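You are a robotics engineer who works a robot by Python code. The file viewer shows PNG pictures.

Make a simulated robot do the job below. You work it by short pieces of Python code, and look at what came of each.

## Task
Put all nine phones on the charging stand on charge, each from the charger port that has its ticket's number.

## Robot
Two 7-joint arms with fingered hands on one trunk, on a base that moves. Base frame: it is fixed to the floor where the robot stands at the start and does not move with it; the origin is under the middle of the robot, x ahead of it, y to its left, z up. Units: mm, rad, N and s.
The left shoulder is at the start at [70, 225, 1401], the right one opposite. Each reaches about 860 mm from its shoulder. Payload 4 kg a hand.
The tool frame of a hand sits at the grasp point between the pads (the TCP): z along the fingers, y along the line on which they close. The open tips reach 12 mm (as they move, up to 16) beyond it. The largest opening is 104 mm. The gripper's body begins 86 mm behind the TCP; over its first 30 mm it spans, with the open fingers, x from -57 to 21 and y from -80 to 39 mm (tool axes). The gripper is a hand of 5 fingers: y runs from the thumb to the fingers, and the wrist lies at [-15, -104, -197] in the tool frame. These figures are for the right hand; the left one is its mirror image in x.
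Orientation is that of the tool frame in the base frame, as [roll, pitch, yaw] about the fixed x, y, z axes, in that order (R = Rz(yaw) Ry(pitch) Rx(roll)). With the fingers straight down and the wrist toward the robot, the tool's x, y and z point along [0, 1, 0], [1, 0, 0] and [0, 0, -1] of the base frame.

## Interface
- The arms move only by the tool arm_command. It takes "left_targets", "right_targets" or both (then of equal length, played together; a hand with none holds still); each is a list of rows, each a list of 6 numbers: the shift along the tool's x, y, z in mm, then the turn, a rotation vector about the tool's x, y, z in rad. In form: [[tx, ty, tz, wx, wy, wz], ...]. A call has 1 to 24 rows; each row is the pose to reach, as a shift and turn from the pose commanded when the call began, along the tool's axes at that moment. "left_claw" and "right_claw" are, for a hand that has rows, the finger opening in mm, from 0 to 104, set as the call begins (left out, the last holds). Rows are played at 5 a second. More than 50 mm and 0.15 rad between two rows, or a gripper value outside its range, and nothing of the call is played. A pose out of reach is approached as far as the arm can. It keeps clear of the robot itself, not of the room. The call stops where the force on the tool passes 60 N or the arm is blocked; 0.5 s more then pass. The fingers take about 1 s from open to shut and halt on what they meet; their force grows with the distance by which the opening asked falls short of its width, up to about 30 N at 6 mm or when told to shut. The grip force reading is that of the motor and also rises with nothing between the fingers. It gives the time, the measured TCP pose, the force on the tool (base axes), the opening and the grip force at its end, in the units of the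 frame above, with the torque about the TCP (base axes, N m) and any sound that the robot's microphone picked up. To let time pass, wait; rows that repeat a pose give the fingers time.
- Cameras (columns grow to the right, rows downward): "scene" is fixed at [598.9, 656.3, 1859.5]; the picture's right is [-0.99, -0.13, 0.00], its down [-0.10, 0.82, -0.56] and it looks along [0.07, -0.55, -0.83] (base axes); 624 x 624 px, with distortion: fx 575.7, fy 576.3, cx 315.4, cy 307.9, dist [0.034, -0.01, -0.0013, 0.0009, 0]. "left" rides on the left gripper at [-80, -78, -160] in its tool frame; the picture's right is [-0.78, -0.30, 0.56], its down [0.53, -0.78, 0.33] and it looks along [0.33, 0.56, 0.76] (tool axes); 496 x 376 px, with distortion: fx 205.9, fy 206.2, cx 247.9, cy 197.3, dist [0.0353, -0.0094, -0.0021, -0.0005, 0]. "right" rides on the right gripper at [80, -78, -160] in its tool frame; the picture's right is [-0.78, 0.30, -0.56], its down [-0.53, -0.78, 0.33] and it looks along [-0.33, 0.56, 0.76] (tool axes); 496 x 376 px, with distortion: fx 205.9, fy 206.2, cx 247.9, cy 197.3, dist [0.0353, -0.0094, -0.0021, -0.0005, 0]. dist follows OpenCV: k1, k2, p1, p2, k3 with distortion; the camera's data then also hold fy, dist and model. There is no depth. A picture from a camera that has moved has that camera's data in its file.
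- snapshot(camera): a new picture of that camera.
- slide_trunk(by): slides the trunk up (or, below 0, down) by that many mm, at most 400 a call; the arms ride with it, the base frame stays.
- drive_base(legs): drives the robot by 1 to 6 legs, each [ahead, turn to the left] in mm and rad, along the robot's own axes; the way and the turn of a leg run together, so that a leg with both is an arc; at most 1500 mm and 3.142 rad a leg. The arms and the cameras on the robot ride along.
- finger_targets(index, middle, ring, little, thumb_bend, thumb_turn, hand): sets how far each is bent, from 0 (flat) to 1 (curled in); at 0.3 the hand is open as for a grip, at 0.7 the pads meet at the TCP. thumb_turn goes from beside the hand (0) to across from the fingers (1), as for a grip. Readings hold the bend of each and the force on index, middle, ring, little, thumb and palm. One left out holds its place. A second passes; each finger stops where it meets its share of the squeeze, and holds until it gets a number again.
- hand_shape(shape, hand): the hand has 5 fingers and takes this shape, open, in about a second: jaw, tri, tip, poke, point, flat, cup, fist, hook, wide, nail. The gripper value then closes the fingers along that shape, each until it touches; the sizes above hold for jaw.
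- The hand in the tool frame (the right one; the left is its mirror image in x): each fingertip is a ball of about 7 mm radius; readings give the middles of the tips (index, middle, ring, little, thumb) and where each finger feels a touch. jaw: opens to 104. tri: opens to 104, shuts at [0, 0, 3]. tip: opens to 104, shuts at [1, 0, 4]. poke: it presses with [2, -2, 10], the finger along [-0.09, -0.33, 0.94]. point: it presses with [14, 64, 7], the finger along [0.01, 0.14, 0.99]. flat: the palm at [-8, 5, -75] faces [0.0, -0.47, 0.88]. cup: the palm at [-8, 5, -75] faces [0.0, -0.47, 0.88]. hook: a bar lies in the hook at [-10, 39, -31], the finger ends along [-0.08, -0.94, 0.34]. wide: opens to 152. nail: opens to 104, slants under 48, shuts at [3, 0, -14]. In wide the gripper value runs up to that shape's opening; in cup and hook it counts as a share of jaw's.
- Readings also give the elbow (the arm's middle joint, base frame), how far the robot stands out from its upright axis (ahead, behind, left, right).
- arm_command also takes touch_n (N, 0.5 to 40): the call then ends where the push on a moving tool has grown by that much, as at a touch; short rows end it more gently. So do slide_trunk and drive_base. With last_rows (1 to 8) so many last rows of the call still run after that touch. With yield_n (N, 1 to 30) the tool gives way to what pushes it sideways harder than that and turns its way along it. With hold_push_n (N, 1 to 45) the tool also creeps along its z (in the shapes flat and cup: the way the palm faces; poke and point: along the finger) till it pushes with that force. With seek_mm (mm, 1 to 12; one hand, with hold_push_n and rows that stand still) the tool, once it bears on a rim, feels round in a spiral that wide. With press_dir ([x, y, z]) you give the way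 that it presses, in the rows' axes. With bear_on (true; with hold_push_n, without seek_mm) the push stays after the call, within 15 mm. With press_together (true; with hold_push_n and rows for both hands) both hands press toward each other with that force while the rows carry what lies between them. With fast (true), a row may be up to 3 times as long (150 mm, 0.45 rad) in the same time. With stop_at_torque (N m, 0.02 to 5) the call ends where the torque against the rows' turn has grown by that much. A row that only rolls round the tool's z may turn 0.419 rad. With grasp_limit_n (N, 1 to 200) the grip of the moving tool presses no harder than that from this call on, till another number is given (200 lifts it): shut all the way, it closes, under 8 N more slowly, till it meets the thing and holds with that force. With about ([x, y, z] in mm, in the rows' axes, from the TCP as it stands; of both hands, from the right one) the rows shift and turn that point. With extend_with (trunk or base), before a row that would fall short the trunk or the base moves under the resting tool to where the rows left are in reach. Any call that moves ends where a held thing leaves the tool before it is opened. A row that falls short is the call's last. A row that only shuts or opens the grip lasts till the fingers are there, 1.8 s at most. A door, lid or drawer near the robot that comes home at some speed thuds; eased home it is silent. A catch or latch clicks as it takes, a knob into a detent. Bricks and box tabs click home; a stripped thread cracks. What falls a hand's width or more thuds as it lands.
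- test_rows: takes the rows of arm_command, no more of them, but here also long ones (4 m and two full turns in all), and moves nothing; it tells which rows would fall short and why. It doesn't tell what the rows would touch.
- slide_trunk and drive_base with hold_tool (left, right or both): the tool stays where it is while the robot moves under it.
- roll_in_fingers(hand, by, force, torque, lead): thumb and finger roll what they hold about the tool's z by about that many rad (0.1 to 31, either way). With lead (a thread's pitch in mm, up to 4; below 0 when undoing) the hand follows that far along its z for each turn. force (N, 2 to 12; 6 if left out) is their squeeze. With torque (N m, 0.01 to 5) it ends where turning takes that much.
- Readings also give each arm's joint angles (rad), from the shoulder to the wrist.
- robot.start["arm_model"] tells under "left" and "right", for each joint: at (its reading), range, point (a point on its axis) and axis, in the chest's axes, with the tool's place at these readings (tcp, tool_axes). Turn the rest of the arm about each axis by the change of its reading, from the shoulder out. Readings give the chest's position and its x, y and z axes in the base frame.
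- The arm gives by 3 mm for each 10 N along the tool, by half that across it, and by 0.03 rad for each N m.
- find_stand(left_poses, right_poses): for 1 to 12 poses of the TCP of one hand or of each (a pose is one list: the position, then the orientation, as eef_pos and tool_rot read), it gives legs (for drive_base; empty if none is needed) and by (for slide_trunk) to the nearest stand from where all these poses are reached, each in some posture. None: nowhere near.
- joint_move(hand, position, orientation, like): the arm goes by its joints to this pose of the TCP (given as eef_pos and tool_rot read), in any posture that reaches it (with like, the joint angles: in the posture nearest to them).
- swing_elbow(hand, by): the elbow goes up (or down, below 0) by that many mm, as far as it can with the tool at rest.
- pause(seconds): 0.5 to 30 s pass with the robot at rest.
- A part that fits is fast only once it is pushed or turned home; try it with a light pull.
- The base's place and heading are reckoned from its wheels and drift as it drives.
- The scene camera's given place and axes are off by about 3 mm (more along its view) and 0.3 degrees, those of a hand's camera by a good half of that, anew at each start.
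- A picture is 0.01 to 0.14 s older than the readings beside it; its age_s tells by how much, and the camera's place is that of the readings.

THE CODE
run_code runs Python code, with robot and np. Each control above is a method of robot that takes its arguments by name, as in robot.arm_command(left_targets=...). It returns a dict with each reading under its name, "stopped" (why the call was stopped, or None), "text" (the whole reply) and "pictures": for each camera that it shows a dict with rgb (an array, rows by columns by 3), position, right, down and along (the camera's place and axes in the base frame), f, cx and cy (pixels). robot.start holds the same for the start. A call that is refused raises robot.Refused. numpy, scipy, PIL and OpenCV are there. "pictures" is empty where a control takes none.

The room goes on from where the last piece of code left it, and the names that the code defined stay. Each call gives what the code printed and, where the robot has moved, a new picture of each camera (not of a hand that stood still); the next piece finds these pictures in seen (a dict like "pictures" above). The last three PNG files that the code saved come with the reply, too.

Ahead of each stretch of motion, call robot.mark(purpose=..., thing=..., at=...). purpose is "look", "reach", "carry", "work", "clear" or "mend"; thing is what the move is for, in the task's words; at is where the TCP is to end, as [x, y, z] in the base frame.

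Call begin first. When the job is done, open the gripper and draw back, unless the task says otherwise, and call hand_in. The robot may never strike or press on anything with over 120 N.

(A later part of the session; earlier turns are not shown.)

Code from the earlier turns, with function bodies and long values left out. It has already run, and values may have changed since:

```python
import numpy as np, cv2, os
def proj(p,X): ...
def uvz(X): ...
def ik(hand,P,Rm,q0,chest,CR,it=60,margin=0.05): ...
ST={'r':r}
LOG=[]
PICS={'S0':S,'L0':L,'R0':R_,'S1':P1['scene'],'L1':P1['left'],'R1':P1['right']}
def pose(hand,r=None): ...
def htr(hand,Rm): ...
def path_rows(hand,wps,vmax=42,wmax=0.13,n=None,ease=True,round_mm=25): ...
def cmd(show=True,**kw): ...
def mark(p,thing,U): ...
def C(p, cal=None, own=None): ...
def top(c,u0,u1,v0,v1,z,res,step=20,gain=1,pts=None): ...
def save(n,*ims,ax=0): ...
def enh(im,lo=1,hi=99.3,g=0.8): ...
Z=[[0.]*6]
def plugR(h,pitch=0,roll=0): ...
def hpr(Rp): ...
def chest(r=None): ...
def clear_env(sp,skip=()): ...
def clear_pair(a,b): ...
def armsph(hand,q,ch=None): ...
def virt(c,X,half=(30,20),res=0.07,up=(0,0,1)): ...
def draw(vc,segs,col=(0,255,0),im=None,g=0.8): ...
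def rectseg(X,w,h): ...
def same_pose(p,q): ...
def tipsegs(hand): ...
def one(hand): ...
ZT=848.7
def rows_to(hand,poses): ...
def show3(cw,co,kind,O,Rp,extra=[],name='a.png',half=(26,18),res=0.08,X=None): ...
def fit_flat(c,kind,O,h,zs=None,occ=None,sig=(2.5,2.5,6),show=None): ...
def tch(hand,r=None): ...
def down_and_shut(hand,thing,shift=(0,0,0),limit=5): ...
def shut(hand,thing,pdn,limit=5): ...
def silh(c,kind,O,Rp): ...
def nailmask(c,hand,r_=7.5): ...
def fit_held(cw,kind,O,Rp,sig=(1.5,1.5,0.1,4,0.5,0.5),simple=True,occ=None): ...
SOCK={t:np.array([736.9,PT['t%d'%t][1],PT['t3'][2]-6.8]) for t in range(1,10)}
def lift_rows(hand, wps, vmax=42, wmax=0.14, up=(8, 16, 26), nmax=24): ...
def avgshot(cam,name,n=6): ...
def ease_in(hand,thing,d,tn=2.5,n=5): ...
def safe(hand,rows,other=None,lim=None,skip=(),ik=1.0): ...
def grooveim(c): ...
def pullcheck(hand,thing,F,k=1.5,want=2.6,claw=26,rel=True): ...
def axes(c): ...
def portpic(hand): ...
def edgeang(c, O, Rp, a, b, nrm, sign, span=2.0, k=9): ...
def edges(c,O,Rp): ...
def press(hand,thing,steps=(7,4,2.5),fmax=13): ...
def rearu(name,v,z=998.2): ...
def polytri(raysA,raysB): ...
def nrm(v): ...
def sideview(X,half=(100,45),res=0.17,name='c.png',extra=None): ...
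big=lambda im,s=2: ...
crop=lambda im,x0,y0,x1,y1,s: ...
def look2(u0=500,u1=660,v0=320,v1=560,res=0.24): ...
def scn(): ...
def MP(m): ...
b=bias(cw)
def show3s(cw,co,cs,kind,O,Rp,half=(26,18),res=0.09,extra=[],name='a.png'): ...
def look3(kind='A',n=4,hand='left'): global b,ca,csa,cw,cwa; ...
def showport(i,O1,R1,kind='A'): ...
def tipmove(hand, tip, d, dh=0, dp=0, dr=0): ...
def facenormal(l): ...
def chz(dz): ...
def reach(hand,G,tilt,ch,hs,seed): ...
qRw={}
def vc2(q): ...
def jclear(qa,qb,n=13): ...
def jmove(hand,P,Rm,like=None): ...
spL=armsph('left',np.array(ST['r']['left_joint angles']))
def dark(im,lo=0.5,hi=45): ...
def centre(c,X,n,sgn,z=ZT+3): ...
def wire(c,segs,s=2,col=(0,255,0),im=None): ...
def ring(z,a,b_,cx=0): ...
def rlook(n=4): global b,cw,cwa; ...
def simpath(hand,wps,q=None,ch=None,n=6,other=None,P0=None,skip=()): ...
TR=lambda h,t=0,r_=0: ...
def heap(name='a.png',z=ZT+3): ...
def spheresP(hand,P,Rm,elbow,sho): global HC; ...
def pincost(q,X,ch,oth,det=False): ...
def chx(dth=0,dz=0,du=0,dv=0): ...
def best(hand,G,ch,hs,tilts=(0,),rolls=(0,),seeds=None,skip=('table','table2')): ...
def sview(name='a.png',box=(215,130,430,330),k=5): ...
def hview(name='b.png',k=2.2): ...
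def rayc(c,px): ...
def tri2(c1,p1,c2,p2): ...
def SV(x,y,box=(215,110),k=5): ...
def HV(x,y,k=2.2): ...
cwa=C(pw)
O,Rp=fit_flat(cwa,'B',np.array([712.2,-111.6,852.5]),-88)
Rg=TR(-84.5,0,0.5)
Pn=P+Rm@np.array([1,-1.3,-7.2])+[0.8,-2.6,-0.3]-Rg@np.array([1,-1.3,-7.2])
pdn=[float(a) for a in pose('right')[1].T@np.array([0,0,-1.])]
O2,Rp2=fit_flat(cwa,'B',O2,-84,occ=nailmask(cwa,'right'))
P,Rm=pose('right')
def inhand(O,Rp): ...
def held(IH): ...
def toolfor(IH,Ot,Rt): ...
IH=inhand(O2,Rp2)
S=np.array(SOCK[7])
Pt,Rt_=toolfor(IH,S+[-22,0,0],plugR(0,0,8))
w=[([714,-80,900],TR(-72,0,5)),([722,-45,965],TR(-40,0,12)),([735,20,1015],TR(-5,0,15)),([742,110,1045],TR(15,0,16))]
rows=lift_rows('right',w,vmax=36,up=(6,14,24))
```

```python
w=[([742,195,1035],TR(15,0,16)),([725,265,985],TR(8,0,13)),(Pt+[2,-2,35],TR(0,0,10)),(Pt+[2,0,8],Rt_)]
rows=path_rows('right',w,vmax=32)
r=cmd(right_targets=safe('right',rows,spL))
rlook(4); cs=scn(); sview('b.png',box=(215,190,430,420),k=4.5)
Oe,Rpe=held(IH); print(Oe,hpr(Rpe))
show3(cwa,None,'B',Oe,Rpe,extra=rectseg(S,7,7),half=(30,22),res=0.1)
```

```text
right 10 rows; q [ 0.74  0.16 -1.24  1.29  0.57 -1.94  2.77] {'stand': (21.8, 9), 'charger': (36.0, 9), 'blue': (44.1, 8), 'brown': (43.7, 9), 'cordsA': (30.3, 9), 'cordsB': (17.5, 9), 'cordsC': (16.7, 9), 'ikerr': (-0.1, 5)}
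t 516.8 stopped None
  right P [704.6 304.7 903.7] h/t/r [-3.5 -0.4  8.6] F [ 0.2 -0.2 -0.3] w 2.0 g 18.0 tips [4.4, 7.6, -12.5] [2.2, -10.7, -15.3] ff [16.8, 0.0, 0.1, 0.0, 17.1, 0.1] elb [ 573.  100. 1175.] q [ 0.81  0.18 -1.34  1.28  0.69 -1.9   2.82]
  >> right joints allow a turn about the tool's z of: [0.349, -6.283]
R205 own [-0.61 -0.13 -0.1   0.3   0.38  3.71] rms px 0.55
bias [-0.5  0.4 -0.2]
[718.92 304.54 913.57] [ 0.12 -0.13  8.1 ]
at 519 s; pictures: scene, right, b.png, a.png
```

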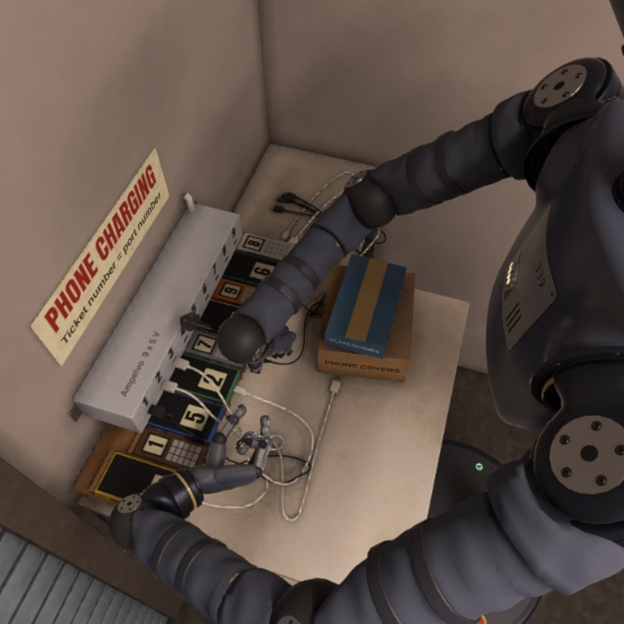

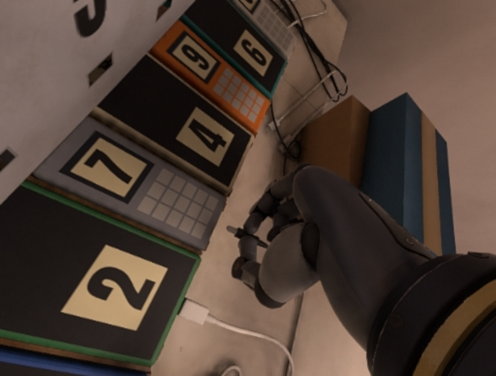

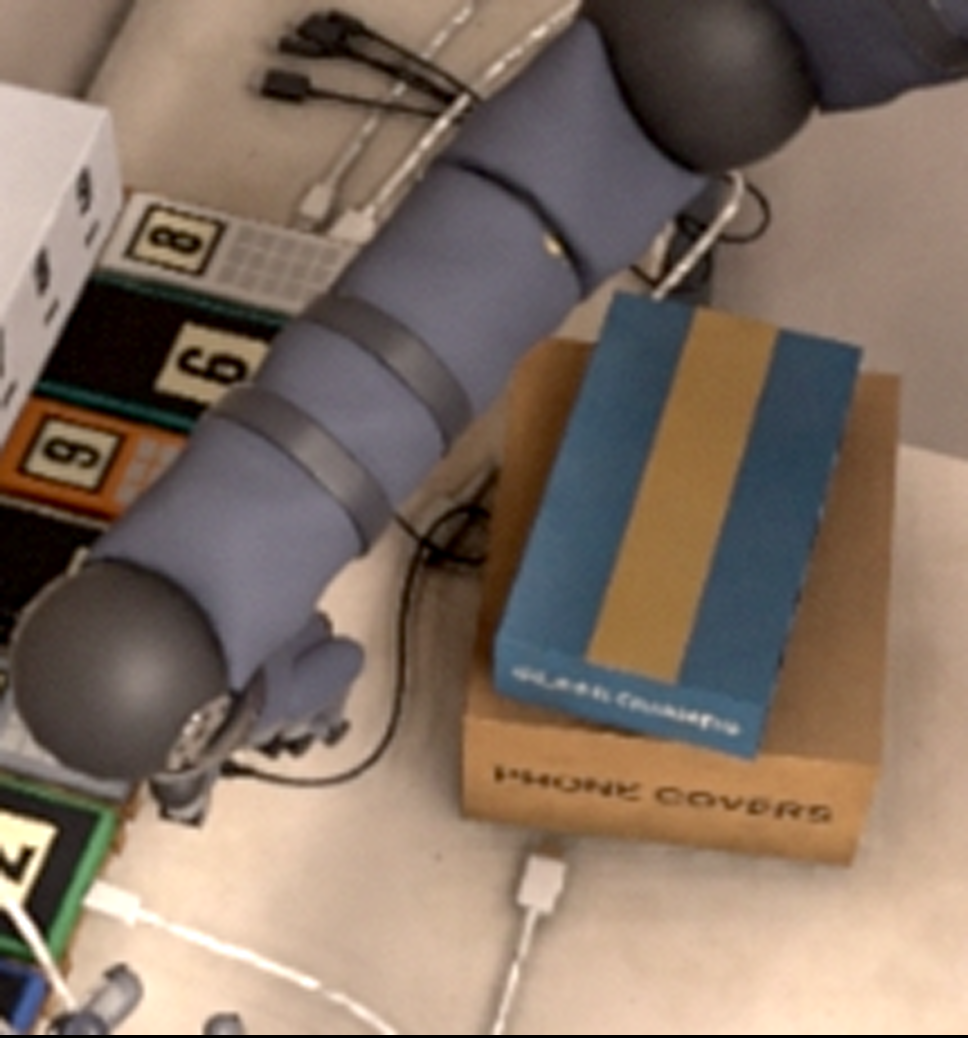

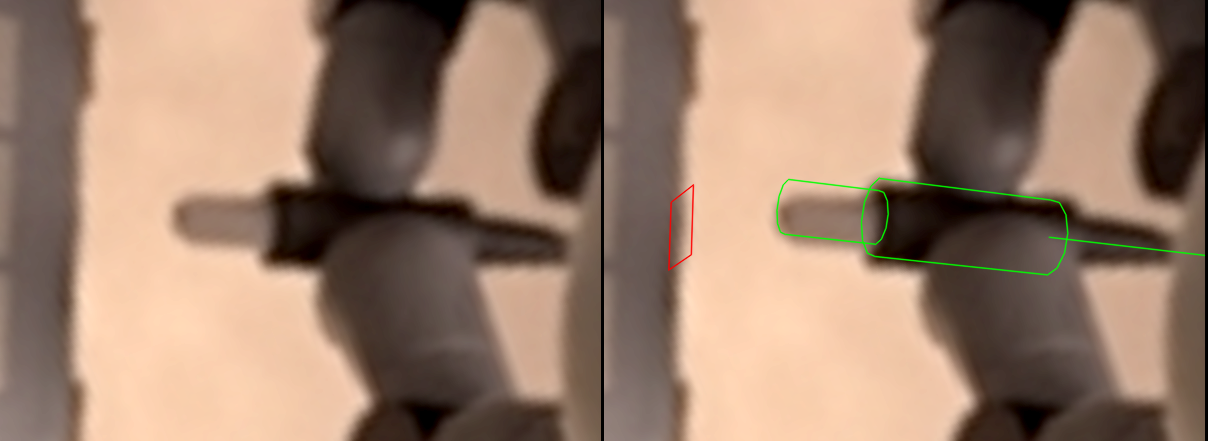

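```python
pl=avgshot('left','Lo',8); print(uvz(pl['position']), uvz(PICS['L156']['position']), PICS['L156'].get('own'))
same_pose(pl,PICS['L156']); cl=C(pl)
Of,Rf=fit_held(cwa,'B',Oe,Rpe); print(Of,hpr(Rf))
show3(cwa,cl,'B',Of,Rf,extra=rectseg(S,7,7),half=(30,20),res=0.1)
```

```text
[766.77 606.2  959.03] [766.6  606.07 959.06] [-0.13 -0.54 -2.26  0.04 -0.34  0.14]
 fit [719.52 305.28 913.69  -2.68 -18.17   7.43] sd [0.07 0.06 0.11 0.32 0.8  0.6 ] rms 11.4
[719.52 305.28 913.69] [ -2.68 -18.17   7.43]
at 524 s; pictures: a.png
```

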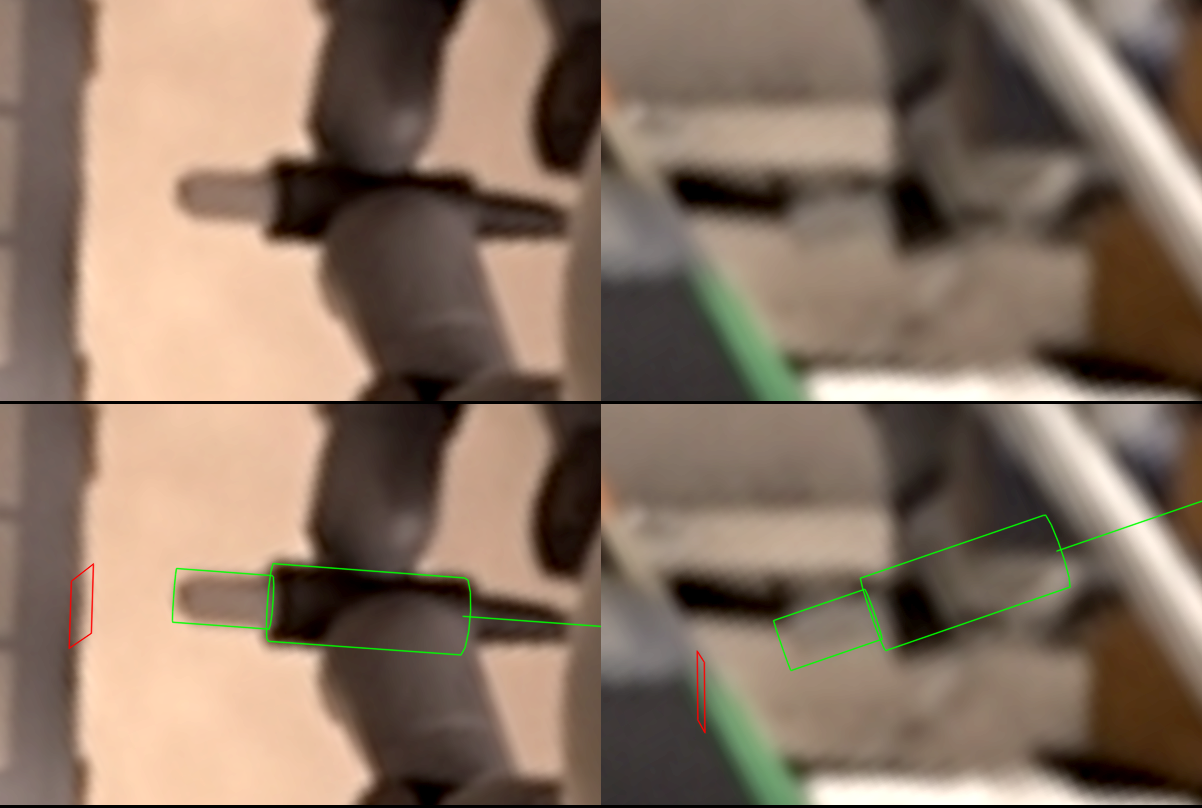

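```python
from scipy.ndimage import map_coordinates
def prof(c,X,n,span=8,k=161,w=None,wl=0.8):
    g=cv2.cvtColor(c['rgb'],cv2.COLOR_RGB2GRAY).astype(np.float32); s=np.linspace(-span,span,k); acc=0
    offs=[0] if w is None else np.linspace(-wl,wl,5)
    for o in offs:
        q=proj(c,X+s[:,None]*np.array(n)+(0 if w is None else o*np.array(w))); acc=acc+map_coordinates(g,[q[:,1],q[:,0]],order=3)
    return s,acc/len(offs)
def mid(c,X,n,w,span=7,sign=-1):
    # centre and width of a dark (sign -1) or bright bar across n
    s,p=prof(c,X,n,span,w=w); d=np.gradient(p)*sign
    a=np.maximum(d-0.5*d.max(),0); e=np.maximum(-d+0.5*d.min(),0)
    l=(a*s).sum()/a.sum(); r_=(e*s).sum()/e.sum(); return round((l+r_)/2,2),round(r_-l,2)
O0=np.array([719.3,305.3,913.6]); R0=plugR(0)
def across(c,X,ax=(1,0,0)):
    d=X-c['position']; n=np.cross(ax,d); return n/np.linalg.norm(n)
for x in (7,5,3,-1.5,-2.5,-22,-24,-26):
    X=O0+[x,0,0]; n=across(cwa,X); print(x,n.round(2),mid(cwa,X,n,(1,0,0),span=6.5 if x>-10 else 4.5))
print('tip',edgeang(cwa,O0,R0,(9.6,-.5,0),(9.6,.5,0),(1,0,0),1,span=3),'front',edgeang(cwa,O0,R0,(0,-1,0),(0,1,0),(1,0,0),1,span=3))
vc=virt(cl,O0+[-5,0,-3],(55,30),0.11); save('a.png',draw(vc,[]),draw(vc,rectseg(S,7,7)+[(np.array([737.3,v,913.2]),np.array([737.3,v+60,913.2])) for v in (20,80,140,200,260,320,380)]+rectseg(np.array(SOCK[2]),11.5,6.3)+rectseg(np.array(SOCK[2])-[21,0,0],11.5,6.3),(255,0,0),draw(vc,silh(cl,'B',O0,R0))))
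```

```text
7 [ 0.    0.96 -0.28] (np.float64(0.34), np.float64(4.94))
5 [ 0.    0.96 -0.28] (np.float64(0.23), np.float64(4.99))
3 [ 0.    0.96 -0.28] (np.float64(0.1), np.float64(5.13))
-1.5 [ 0.    0.96 -0.28] (np.float64(-0.09), np.float64(8.55))
-2.5 [ 0.    0.96 -0.28] (np.float64(-0.14), np.float64(8.54))
-22 [ 0.    0.96 -0.28] (np.float64(-2.95), np.float64(2.63))
-24 [ 0.    0.96 -0.28] (np.float64(-0.92), np.float64(5.25))
-26 [ 0.    0.96 -0.28] (np.float64(-0.94), np.float64(5.11))
tip (np.float64(0.2), np.float64(0.63), np.float64(0.01)) front (np.float64(3.3), np.float64(-0.36), np.float64(0.01))
at 524 s; pictures: a.png
```

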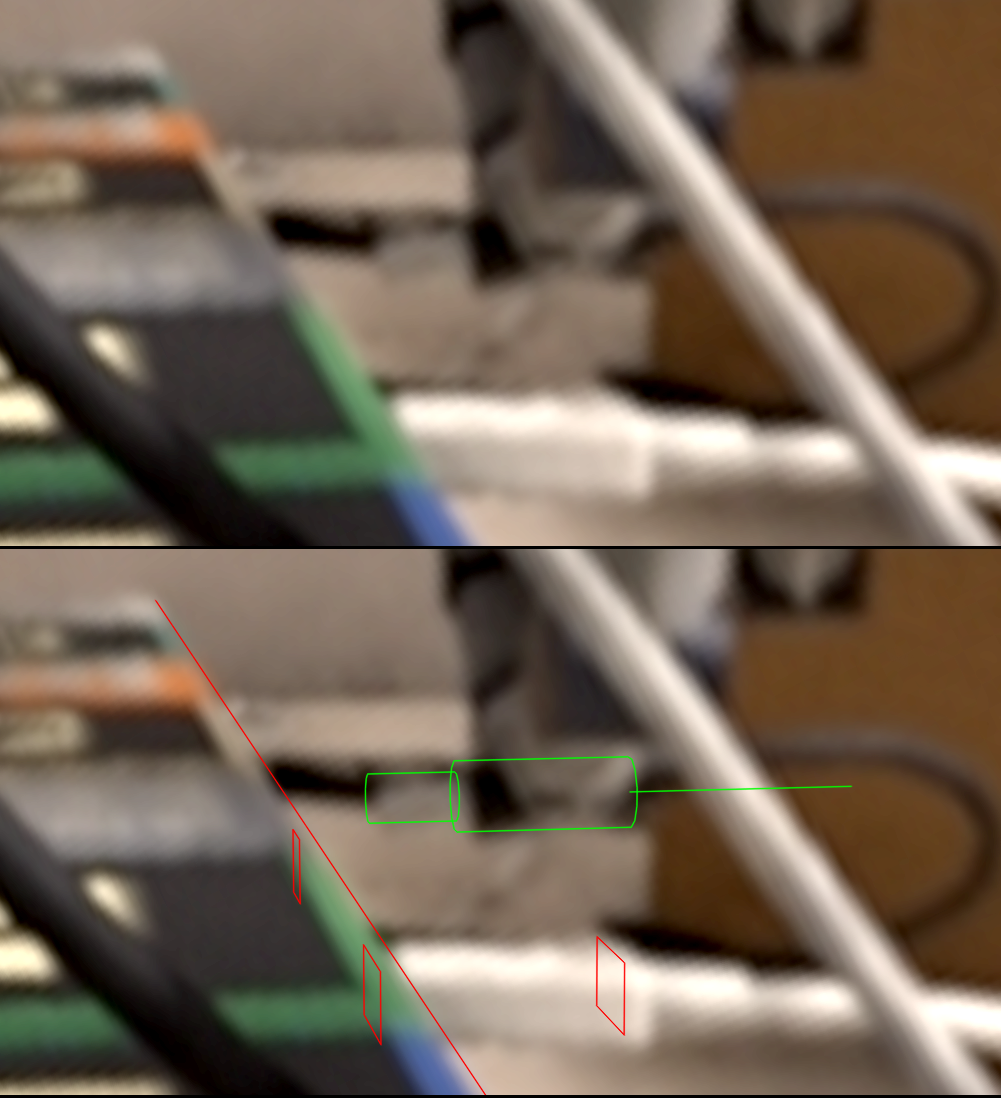

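```python
Of=np.array([719.2,305.2,913.35]); Rf=plugR(1.5,-2.2,8)
IH=inhand(Of,Rf)
Pt,Rt_=toolfor(IH,S+[-9.6-3,0,0],plugR(0,0,8))
mark('carry','barrel plug for phone 7',Pt)
rows=path_rows('right',[(Pt,Rt_)],n=3); rows+=[rows[-1]]
r=cmd(right_targets=safe('right',rows,spL))
def side(n=6):
    global cl
    pl=avgshot('left','Lo',n); same_pose(pl,PICS['L156']); cl=C(pl)
rlook(4); side()
Oe,Rpe=held(IH); print(Oe,hpr(Rpe))
O0=np.array([Oe[0],S[1],S[2]])
for x in (7,5,3,-1.5,-2.5,-24,-26):
    X=O0+[x,0,0]; n=across(cwa,X); print(x,mid(cwa,X,n,(1,0,0),span=4.5 if abs(x)>2.6 else 6.5))
show3(cwa,cl,'B',O0,plugR(0),extra=rectseg(S,7,7),half=(30,20),res=0.1)
```

```text
right 4 rows; q [ 0.8   0.17 -1.35  1.26  0.66 -1.86  2.86] {'stand': (11.3, 2), 'charger': (30.1, 2), 'brown': (42.2, 2), 'cordsA': (26.2, 2), 'cordsB': (17.8, 3), 'cordsC': (17.7, 0), 'ikerr': (-0.1, 0)}
t 525.1 stopped None
  right P [710.2 304.4 896.7] h/t/r [-4.8  1.7  8.7] F [ 0.3 -1.  -0.2] w 2.0 g 17.9 tips [4.4, 7.6, -12.5] [2.2, -10.7, -15.3] ff [16.9, 0.1, 0.1, 0.1, 17.1, 0.0] elb [ 572.  104. 1173.] q [ 0.8   0.17 -1.35  1.26  0.66 -1.87  2.85]
  >> right joints allow a turn about the tool's z of: [0.524, -6.283]
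R207 own [-0.77  0.82 -0.55  0.27  0.02  3.58] rms px 0.56
bias [-0.3 -1.5  0.2]
[724.23 306.46 906.46] [-0.1  -0.07  7.99]
7 (np.float64(0.6), np.float64(4.8))
5 (np.float64(0.61), np.float64(4.88))
3 (np.float64(0.55), np.float64(5.03))
-1.5 (np.float64(0.53), np.float64(8.51))
-2.5 (np.float64(0.49), np.float64(8.54))
-24 (np.float64(0.57), np.float64(5.31))
-26 (np.float64(0.62), np.float64(5.08))
at 529 s; pictures: scene, right, a.png
```

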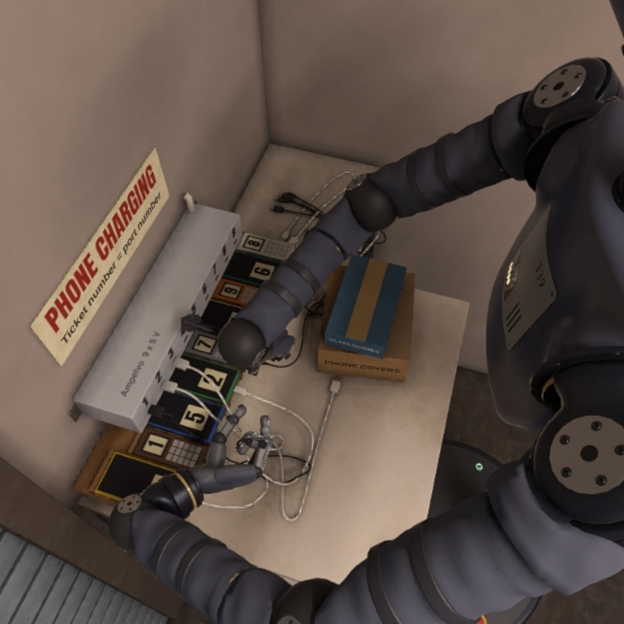

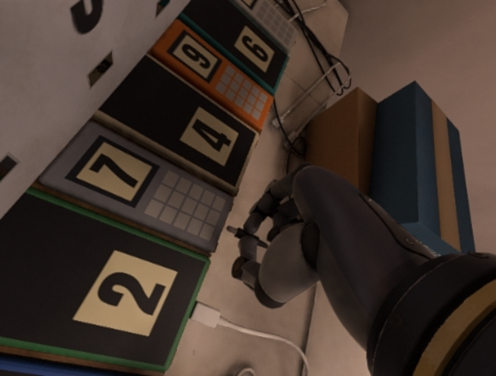

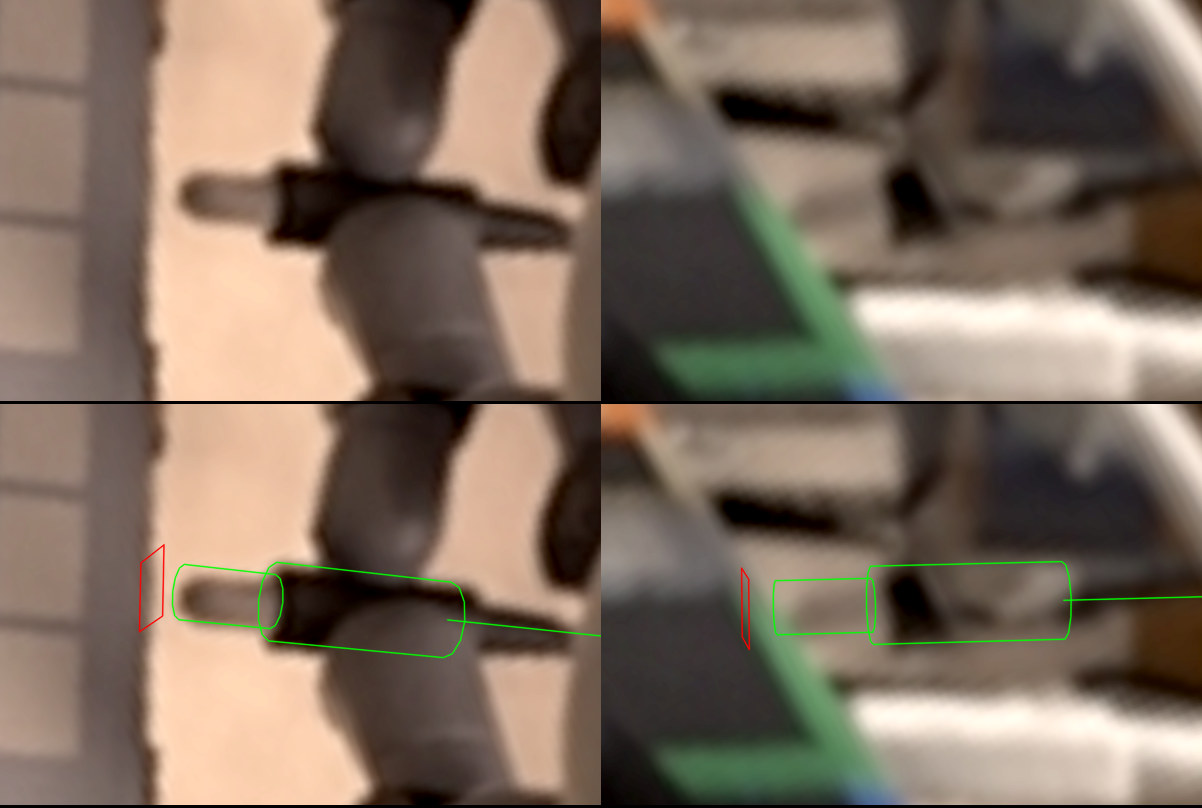

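```python
r=ease_in('right','plug barrel into phone 7',[8.5,-0.5,0.2],tn=2.5,n=5)
rlook(3); Oe,Rpe=held(IH); print(Oe)
show3(cwa,None,'B',np.array([Oe[0],S[1],S[2]]),plugR(0),extra=rectseg(S,7,7),half=(30,20),res=0.1)
```

```text
moved [6.7 0.6 0.9] F [0.9 0.5 0.3] w 1.9 stopped in row 6 (right hand): the force on the tool changed by as much as was asked; the commanded pose now lies on the row's line, as far along as the tool got [] {0: [2.8, 2.7, -9.7], 4: [1.3, -6.3, -9.8]}
R208 own [-1.    0.42  0.02  1.77  0.42  3.49] rms px 0.63
bias [-0.4 -0.3  0.3]
[730.99 305.86 907.22]
at 532 s; pictures: scene, right, a.png
```

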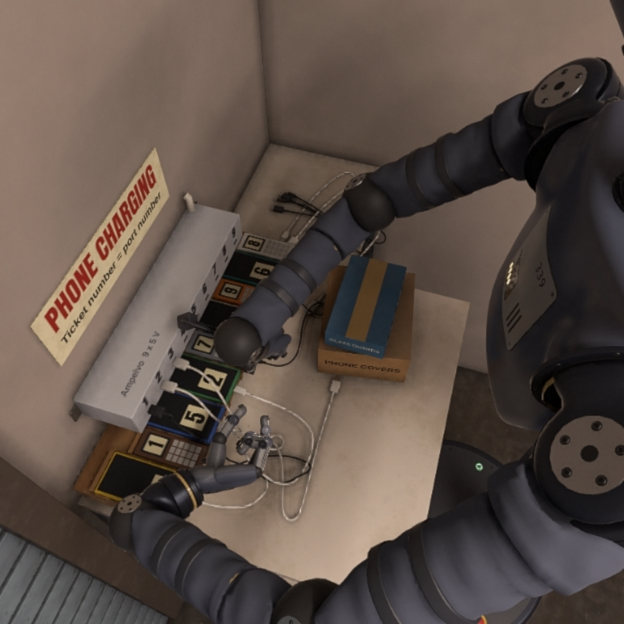

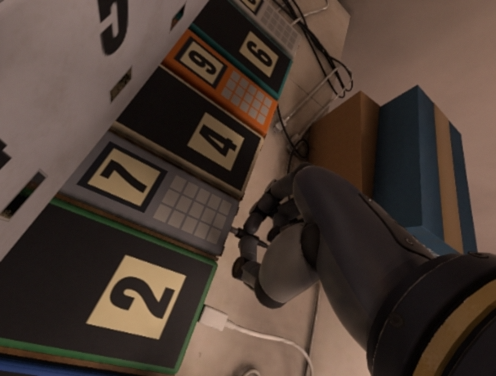

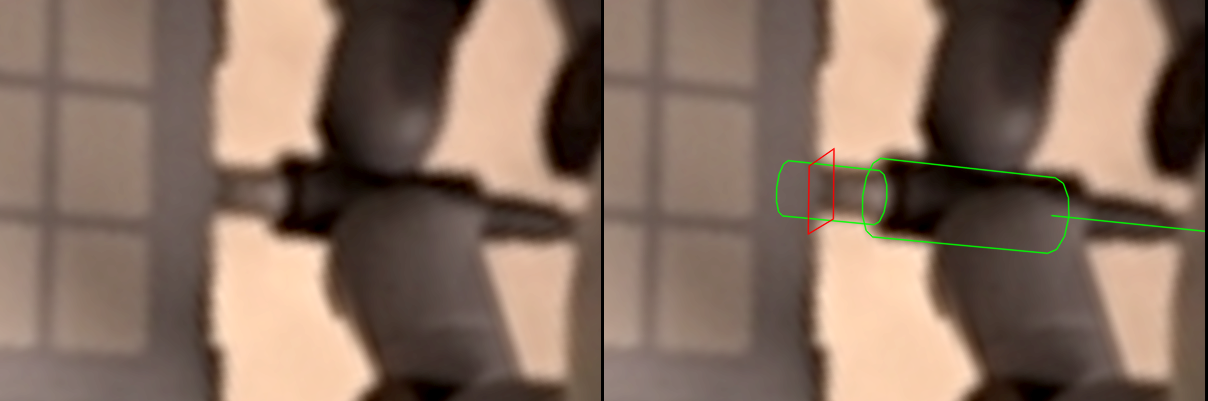

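```python
F,heard=press('right','barrel into phone 7',steps=(4,3,2.5,2))
print(F,heard)
rlook(3); Oe,Rpe=held(IH); print(Oe)
show3(cwa,None,'B',S,plugR(0),extra=rectseg(S,7,7),half=(30,20),res=0.1)
```

```text
P [717.5 304.4 899.1] F [-4.4 -0.1  0.6] w 1.9 ff 17.6 touch [1.7, 3.3, -10.1] [2.6, -5.9, -10.4] [] None
 P [719.5 306.2 897.6] F [-7.5 -0.4  1.3] w 1.9 ff 17.5 touch [2.1, 3.1, -9.4] [1.9, -6.3, -9.5] [] None
 P [720.9 306.3 896.8] F [-10.3  -0.6   0.6] w 1.8 ff 17.9 touch [2.3, 3.7, -9.3] [1.5, -5.2, -9.6] [] None
 P [723.5 304.3 898. ] F [-7.7 -0.9  1.1] w 1.8 ff 17.8 touch [1.5, 2.8, -10.3] [0.2, -3.9, -10.6] ['heard: snap'] None
[-7.7  -0.89  1.14] ['heard: snap']
R209 own [-1.09  0.37 -0.29  1.27  0.68  3.68] rms px 0.29
bias [-1.4 -0.8  1. ]
[738.66 305.77 906.95]
at 539 s; pictures: scene, right, a.png
```

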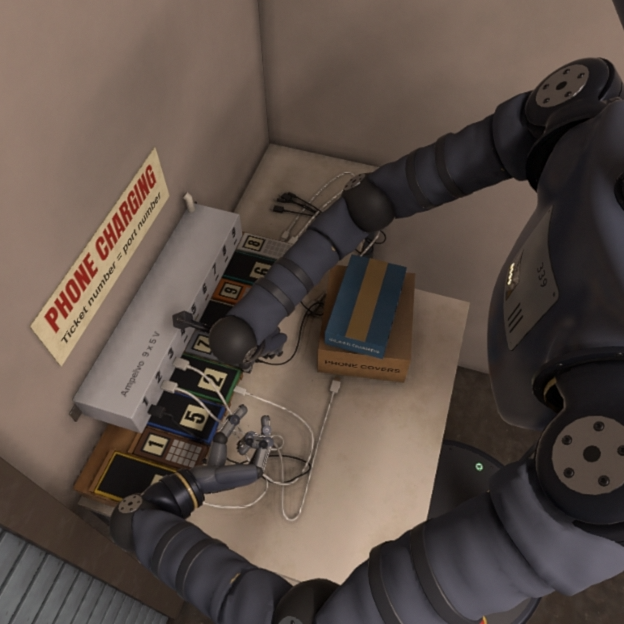

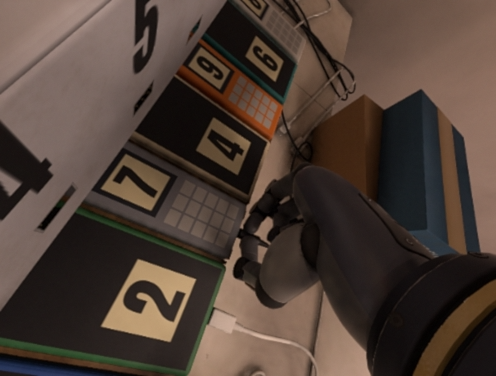

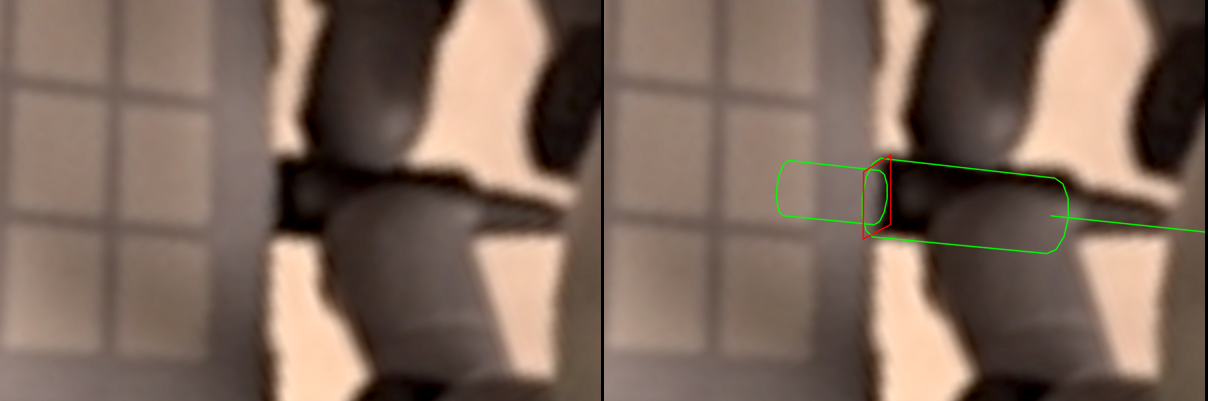

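```python
ok=pullcheck('right','barrel in phone 7',F,claw=24)
print(ok)
if ok:
    P,Rm=pose('right')
    mark('clear','barrel in phone 7',P+[-8,0,60])
    rows=rows_to('right',[(P+[-1,0,8],Rm),(P+[-3,0,25],Rm),(P+[-8,-5,55],Rm)])
    r=cmd(right_targets=safe('right',rows,spL))
    rlook(3); show3(cwa,None,'B',S,plugR(0),half=(40,26),res=0.12); hview()
```

```text
P [722.8 303.7 896.9] F [ 1.   0.9 -0.1] w 1.8 ff 18.1 touch [0.6, 1.9, -9.6] [1.9, -5.3, -10.1] [] None
 P [722.4 303.6 896.8] F [3.4 1.4 0.2] w 1.8 ff 18.1 touch [1.0, 2.5, -9.1] [2.4, -5.8, -10.3] [] None
 released [722.4 305.2 897.1] 4.7 None
True
right 3 rows; q [ 0.85  0.21 -1.29  1.4   0.7  -2.01  2.86] {'stand': (4.7, 0), 'charger': (31.0, 0), 'cordsA': (22.2, 0), 'cordsB': (18.2, 0), 'cordsC': (30.5, 0), 'ikerr': (-0.1, 0)}
t 543.2 stopped None
  right P [713.9 301.  952.2] h/t/r [-4.9  1.8  8.6] F [0.7 0.4 0.5] w 24.4 g 0.1 tips [3.1, 19.5, -13.8] [1.8, -19.5, -15.5] ff [0.0, 0.0, 0.0, 0.0, 0.0, 0.0] elb [ 582.   88. 1187.] q [ 0.84  0.22 -1.29  1.41  0.7  -2.    2.87]
  >> right joints allow a turn about the tool's z of: [0.175, -6.283]
R210 own [-1.11  0.26  0.11 -0.25  0.17  3.15] rms px 0.22
bias [-0.4  0.8  0.8]
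at 545 s; pictures: scene, right, a.png, b.png
```

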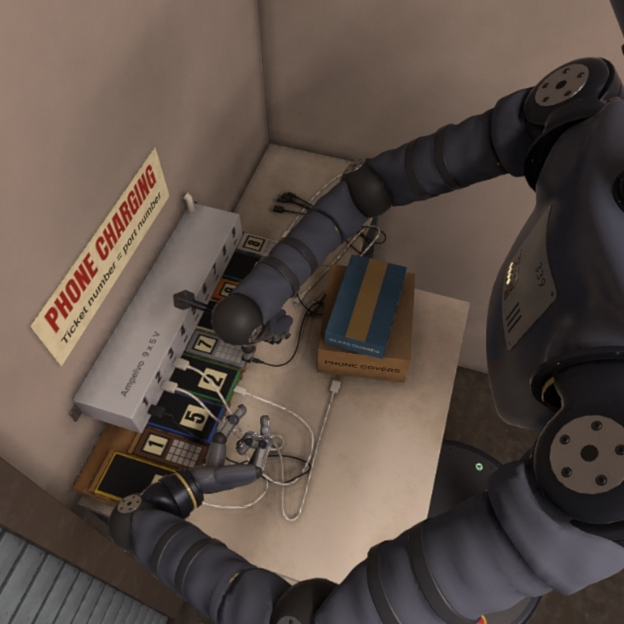

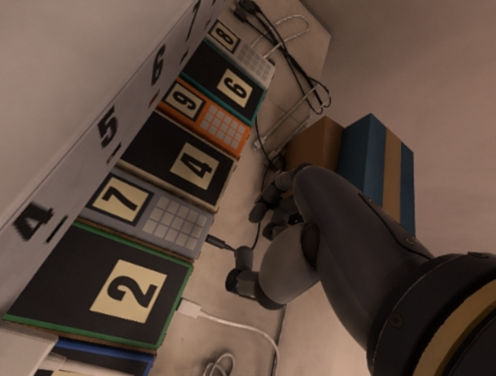

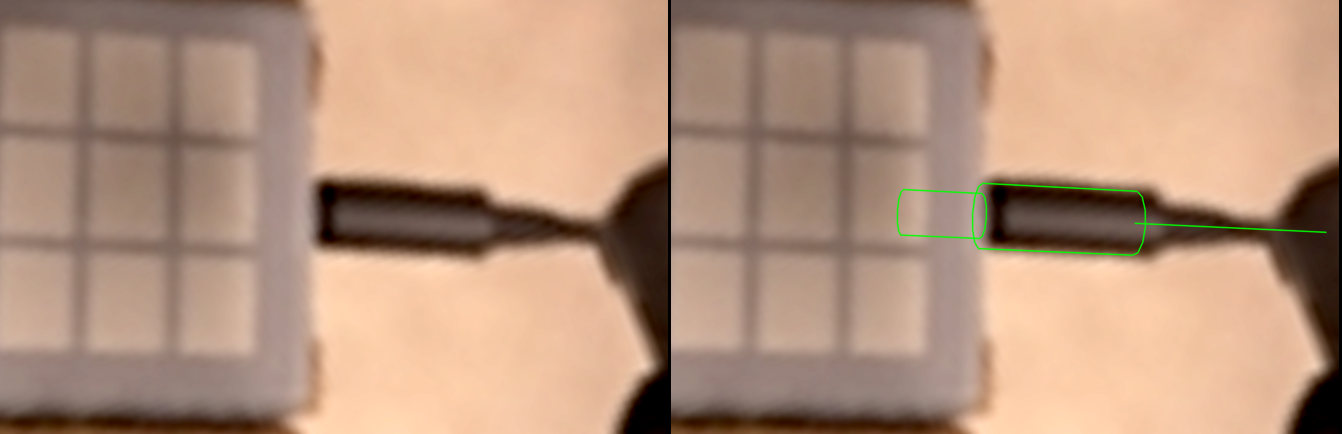

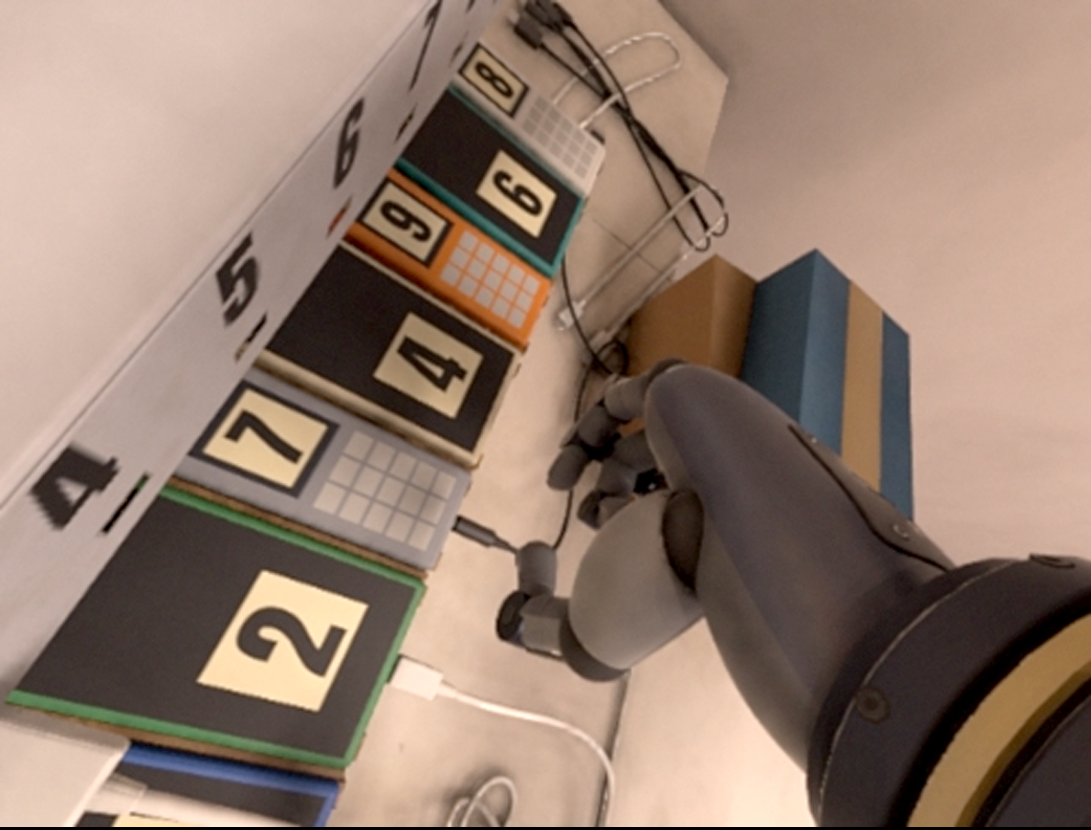

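```python
def minhead(G,ch,ro=5,t=0):
    q=qRw[8]; last=None
    for h in range(0,-100,-5):
        q1,e=ik('right',np.array(G,float),TR(h,t,ro),q,*ch,margin=0.02,it=100)
        if e>1: break
        if min(clear_env(armsph('right',q1,ch),skip=('table','table2')).values())<8: break
        q=q1; last=h
    return last
for dz in (0,-60,-120):
    ch=chz(dz); print('dz',dz,' v',[-160,-190,-220,-250])
    for u in (780,740,700,660):
        print(u,[minhead((u,v,844),ch) for v in (-160,-190,-220,-250)])
save('a.png',enh(top(cwa,560,900,-320,20,ZT+3,0.35),g=0.9))
```

```text
dz 0  v [-160, -190, -220, -250]
780 [-45, -35, -30, -20]
740 [-70, -60, -50, -40]
700 [-95, -90, -75, -65]
660 [-95, -95, -85, -65]
dz -60  v [-160, -190, -220, -250]
780 [-70, -60, -50, -40]
740 [-95, -90, -75, -65]
700 [-95, -95, -85, -65]
660 [-85, -95, -85, -65]
dz -120  v [-160, -190, -220, -250]
780 [-95, -80, -70, -60]
740 [-85, -95, -85, -65]
700 [-75, -85, -85, -65]
660 [-70, -80, -85, -65]
at 545 s; pictures: a.png
```

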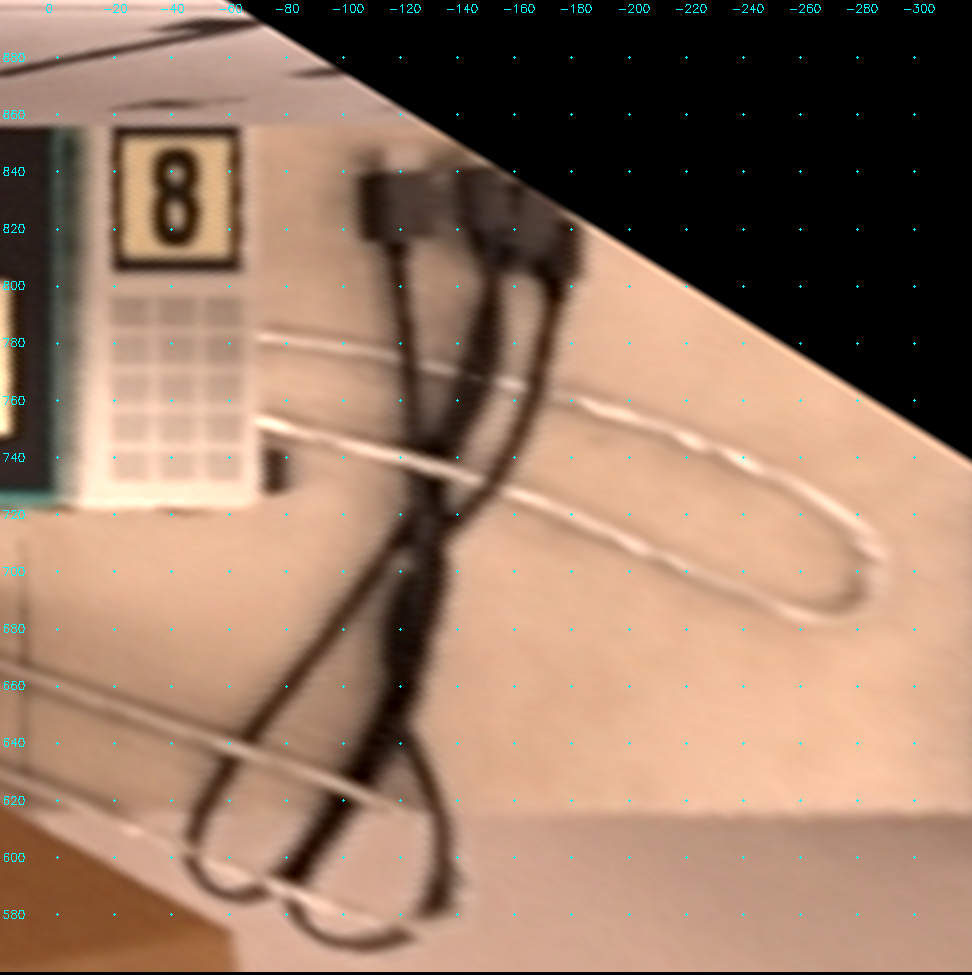

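```python
Rg=TR(58,-8,6); Gp=np.array([730,-254,ZT+2.2]); G=Gp-Rg@np.array([1.0,-1.3,-7.2]); print(G)
mark('reach','white cable (loop)',G)
rows=path_rows('right',[([700,200,975],TR(5,0,9)),([705,-20,965],TR(30,-4,8)),(G+[-5,30,70],TR(55,-8,6)),(G+[0,0,25],Rg)],vmax=44)
r=cmd(right_targets=safe('right',rows,spL),right_claw=20.)
rlook(4); cs=scn()
P,Rm=pose('right'); t=np.array(ST['r']['right_fingertips'])[[0,4]]@Rm.T+P-b; print(t)
save('a.png',enh(top(cwa,660,860,-310,-90,ZT+3,0.22,step=10,pts=t),g=0.9)); save('b.png',enh(top(cs,560,800,-60,360,ZT+3,0.4),g=0.9))
```

```text
[ 729.42 -255.99  843.81]
right 15 rows; q [ 0.72  1.24 -1.54  1.16  0.76 -0.5   1.26] {'table2': (22.9, 14), 'wallR': (15.4, 14), 'ikerr': (-0.2, 12)}
t 549.0 stopped None
  right P [ 729.6 -257.3  869.7] h/t/r [57.9 -8.1  6.2] F [0.1 0.6 0.1] w 20.0 g 0.0 tips [3.0, 17.6, -12.8] [3.0, -18.3, -15.3] ff [0.0, 0.0, 0.0, 0.0, 0.0, 0.1] elb [ 451. -185. 1301.] q [ 0.68  1.23 -1.49  1.15  0.77 -0.51  1.23]
  >> right joints allow a turn about the tool's z of: [1.571, -0.175]
bias [-0.5  0.6 -0.2]
[[ 748.5  -263.86  880.17]
 [ 718.67 -244.75  886.52]]
at 551 s; pictures: scene, right, a.png, b.png
```

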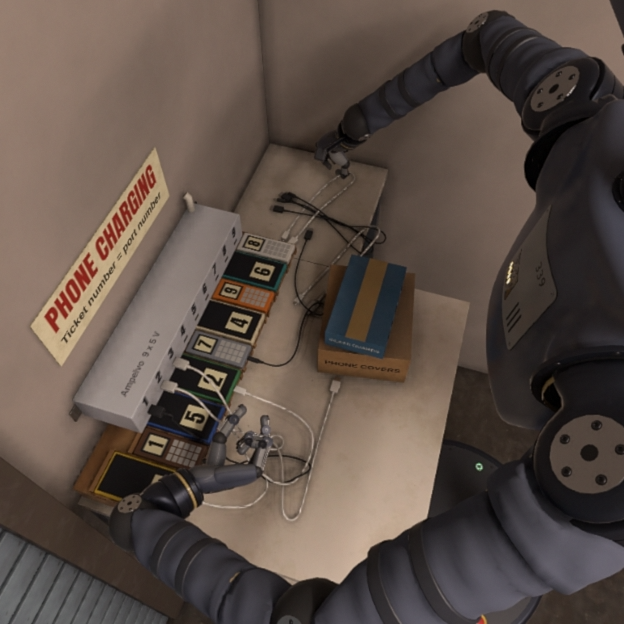

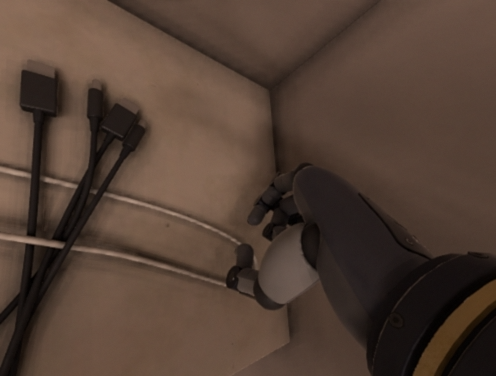

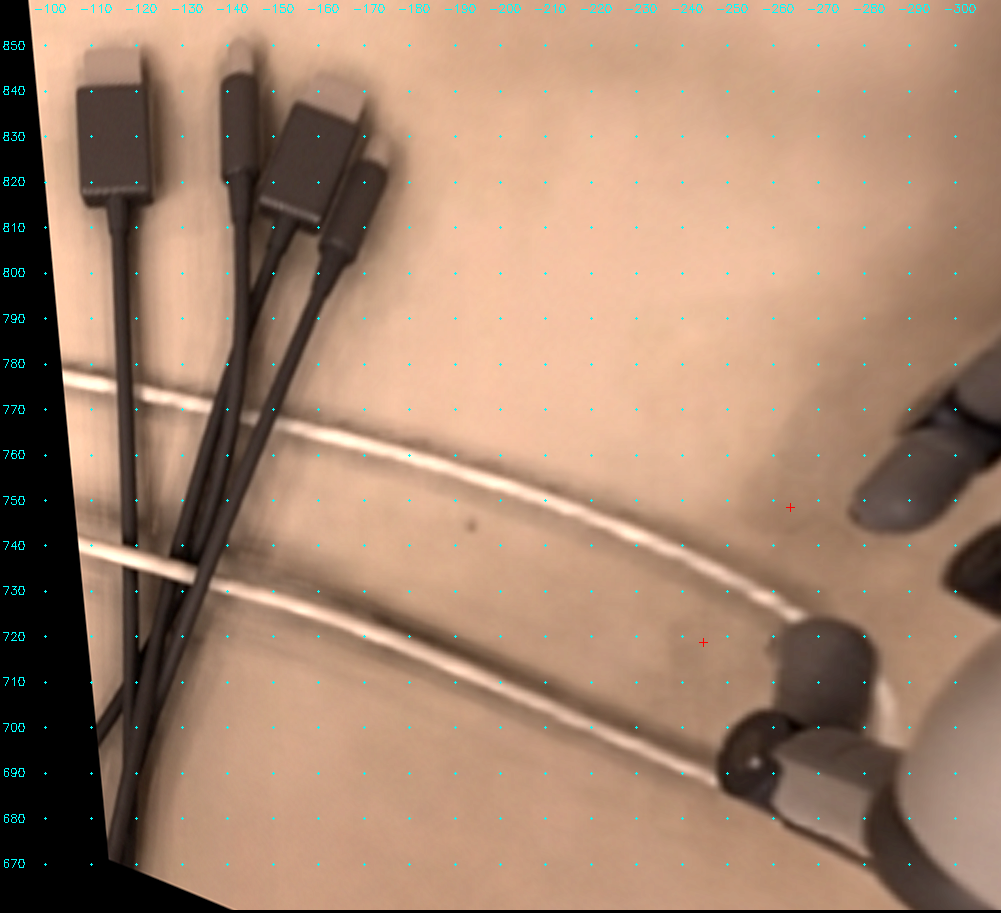

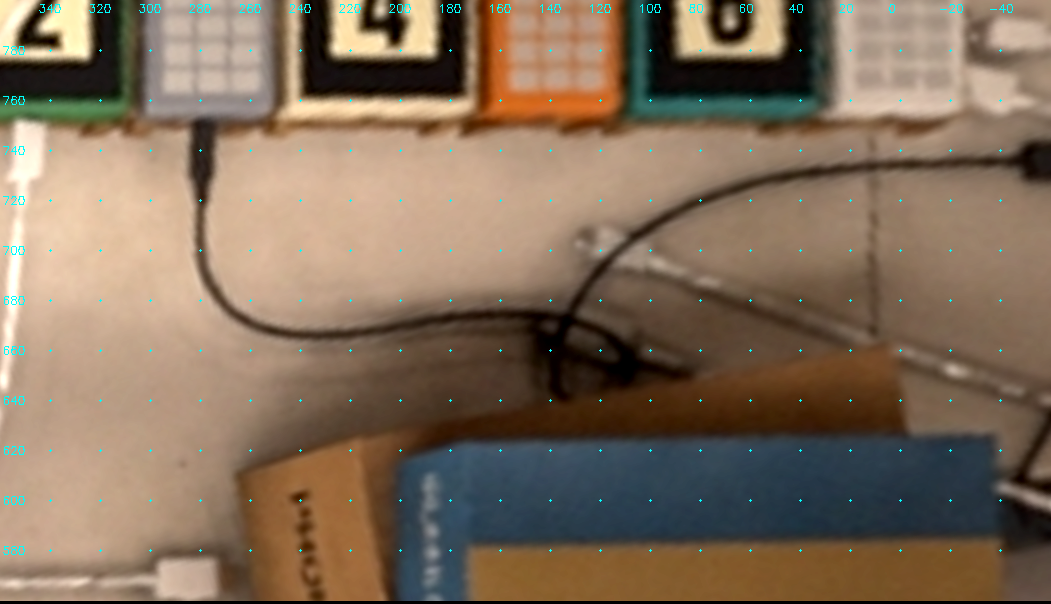

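```python
r=cmd(right_targets=path_rows('right',[(G+[0,0,3.5],Rg)],n=3),show=False)
pdn=down_and_shut('right','white cable')
mark('work','grip white cable',pose('right')[0])
r=cmd(right_targets=Z*4,right_claw=0.,grasp_limit_n=14,hold_push_n=2.5,press_dir=pdn)
mark('carry','white cable',[800,-130,1130])
rows=lift_rows('right',[([745,-250,910],TR(45,-4,6)),([775,-228,975],TR(25,0,8))],vmax=25)
r=cmd(right_targets=safe('right',rows,spL))
cs=scn(); cw=one('right'); sview(box=(215,110,430,330)); hview()
```

```text
down [ 732.4 -257.1  845.9] Fz [0.19, 0.17, 1.81] ff [3.5, 0.1, 0.1, 0.0, 0.1, 0.0] touch {0: [6.1, 21.0, -6.9]} z [np.float64(849.8)]
t 558.3 stopped None
  right P [ 730.5 -255.7  846. ] h/t/r [58.3 -7.8  5.9] F [ 1.  -0.1  3.4] w 0.0 g 13.9 tips [4.5, 3.7, -14.2] [3.4, -6.9, -14.0] ff [0.7, 0.0, 0.0, 0.0, 0.0, 0.1] elb [ 459. -175. 1281.] q [ 0.65  1.17 -1.49  1.06  0.75 -0.46  1.24]
  >> right joints allow a turn about the tool's z of: [1.396, -0.175]
right 10 rows; q [ 0.85  1.29 -1.33  1.33  0.91 -1.02  1.59] {'table2': (8.0, 0), 'wallR': (15.6, 1), 'ikerr': (-0.1, 9)}
t 560.9 stopped None
  right P [ 775.5 -228.8  974.1] h/t/r [24.9  0.1  7.7] F [0.6 0.4 0.4] w 0.0 g 13.7 tips [5.1, 4.1, -12.2] [3.4, -6.9, -14.0] ff [0.1, 0.1, 0.0, 0.0, 0.0, 0.0] elb [ 455. -190. 1326.] q [ 0.82  1.29 -1.29  1.33  0.89 -1.03  1.59]
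  >> right joints allow a turn about the tool's z of: [1.222, -0.698]
at 562 s; pictures: scene, right, a.png, b.png
```

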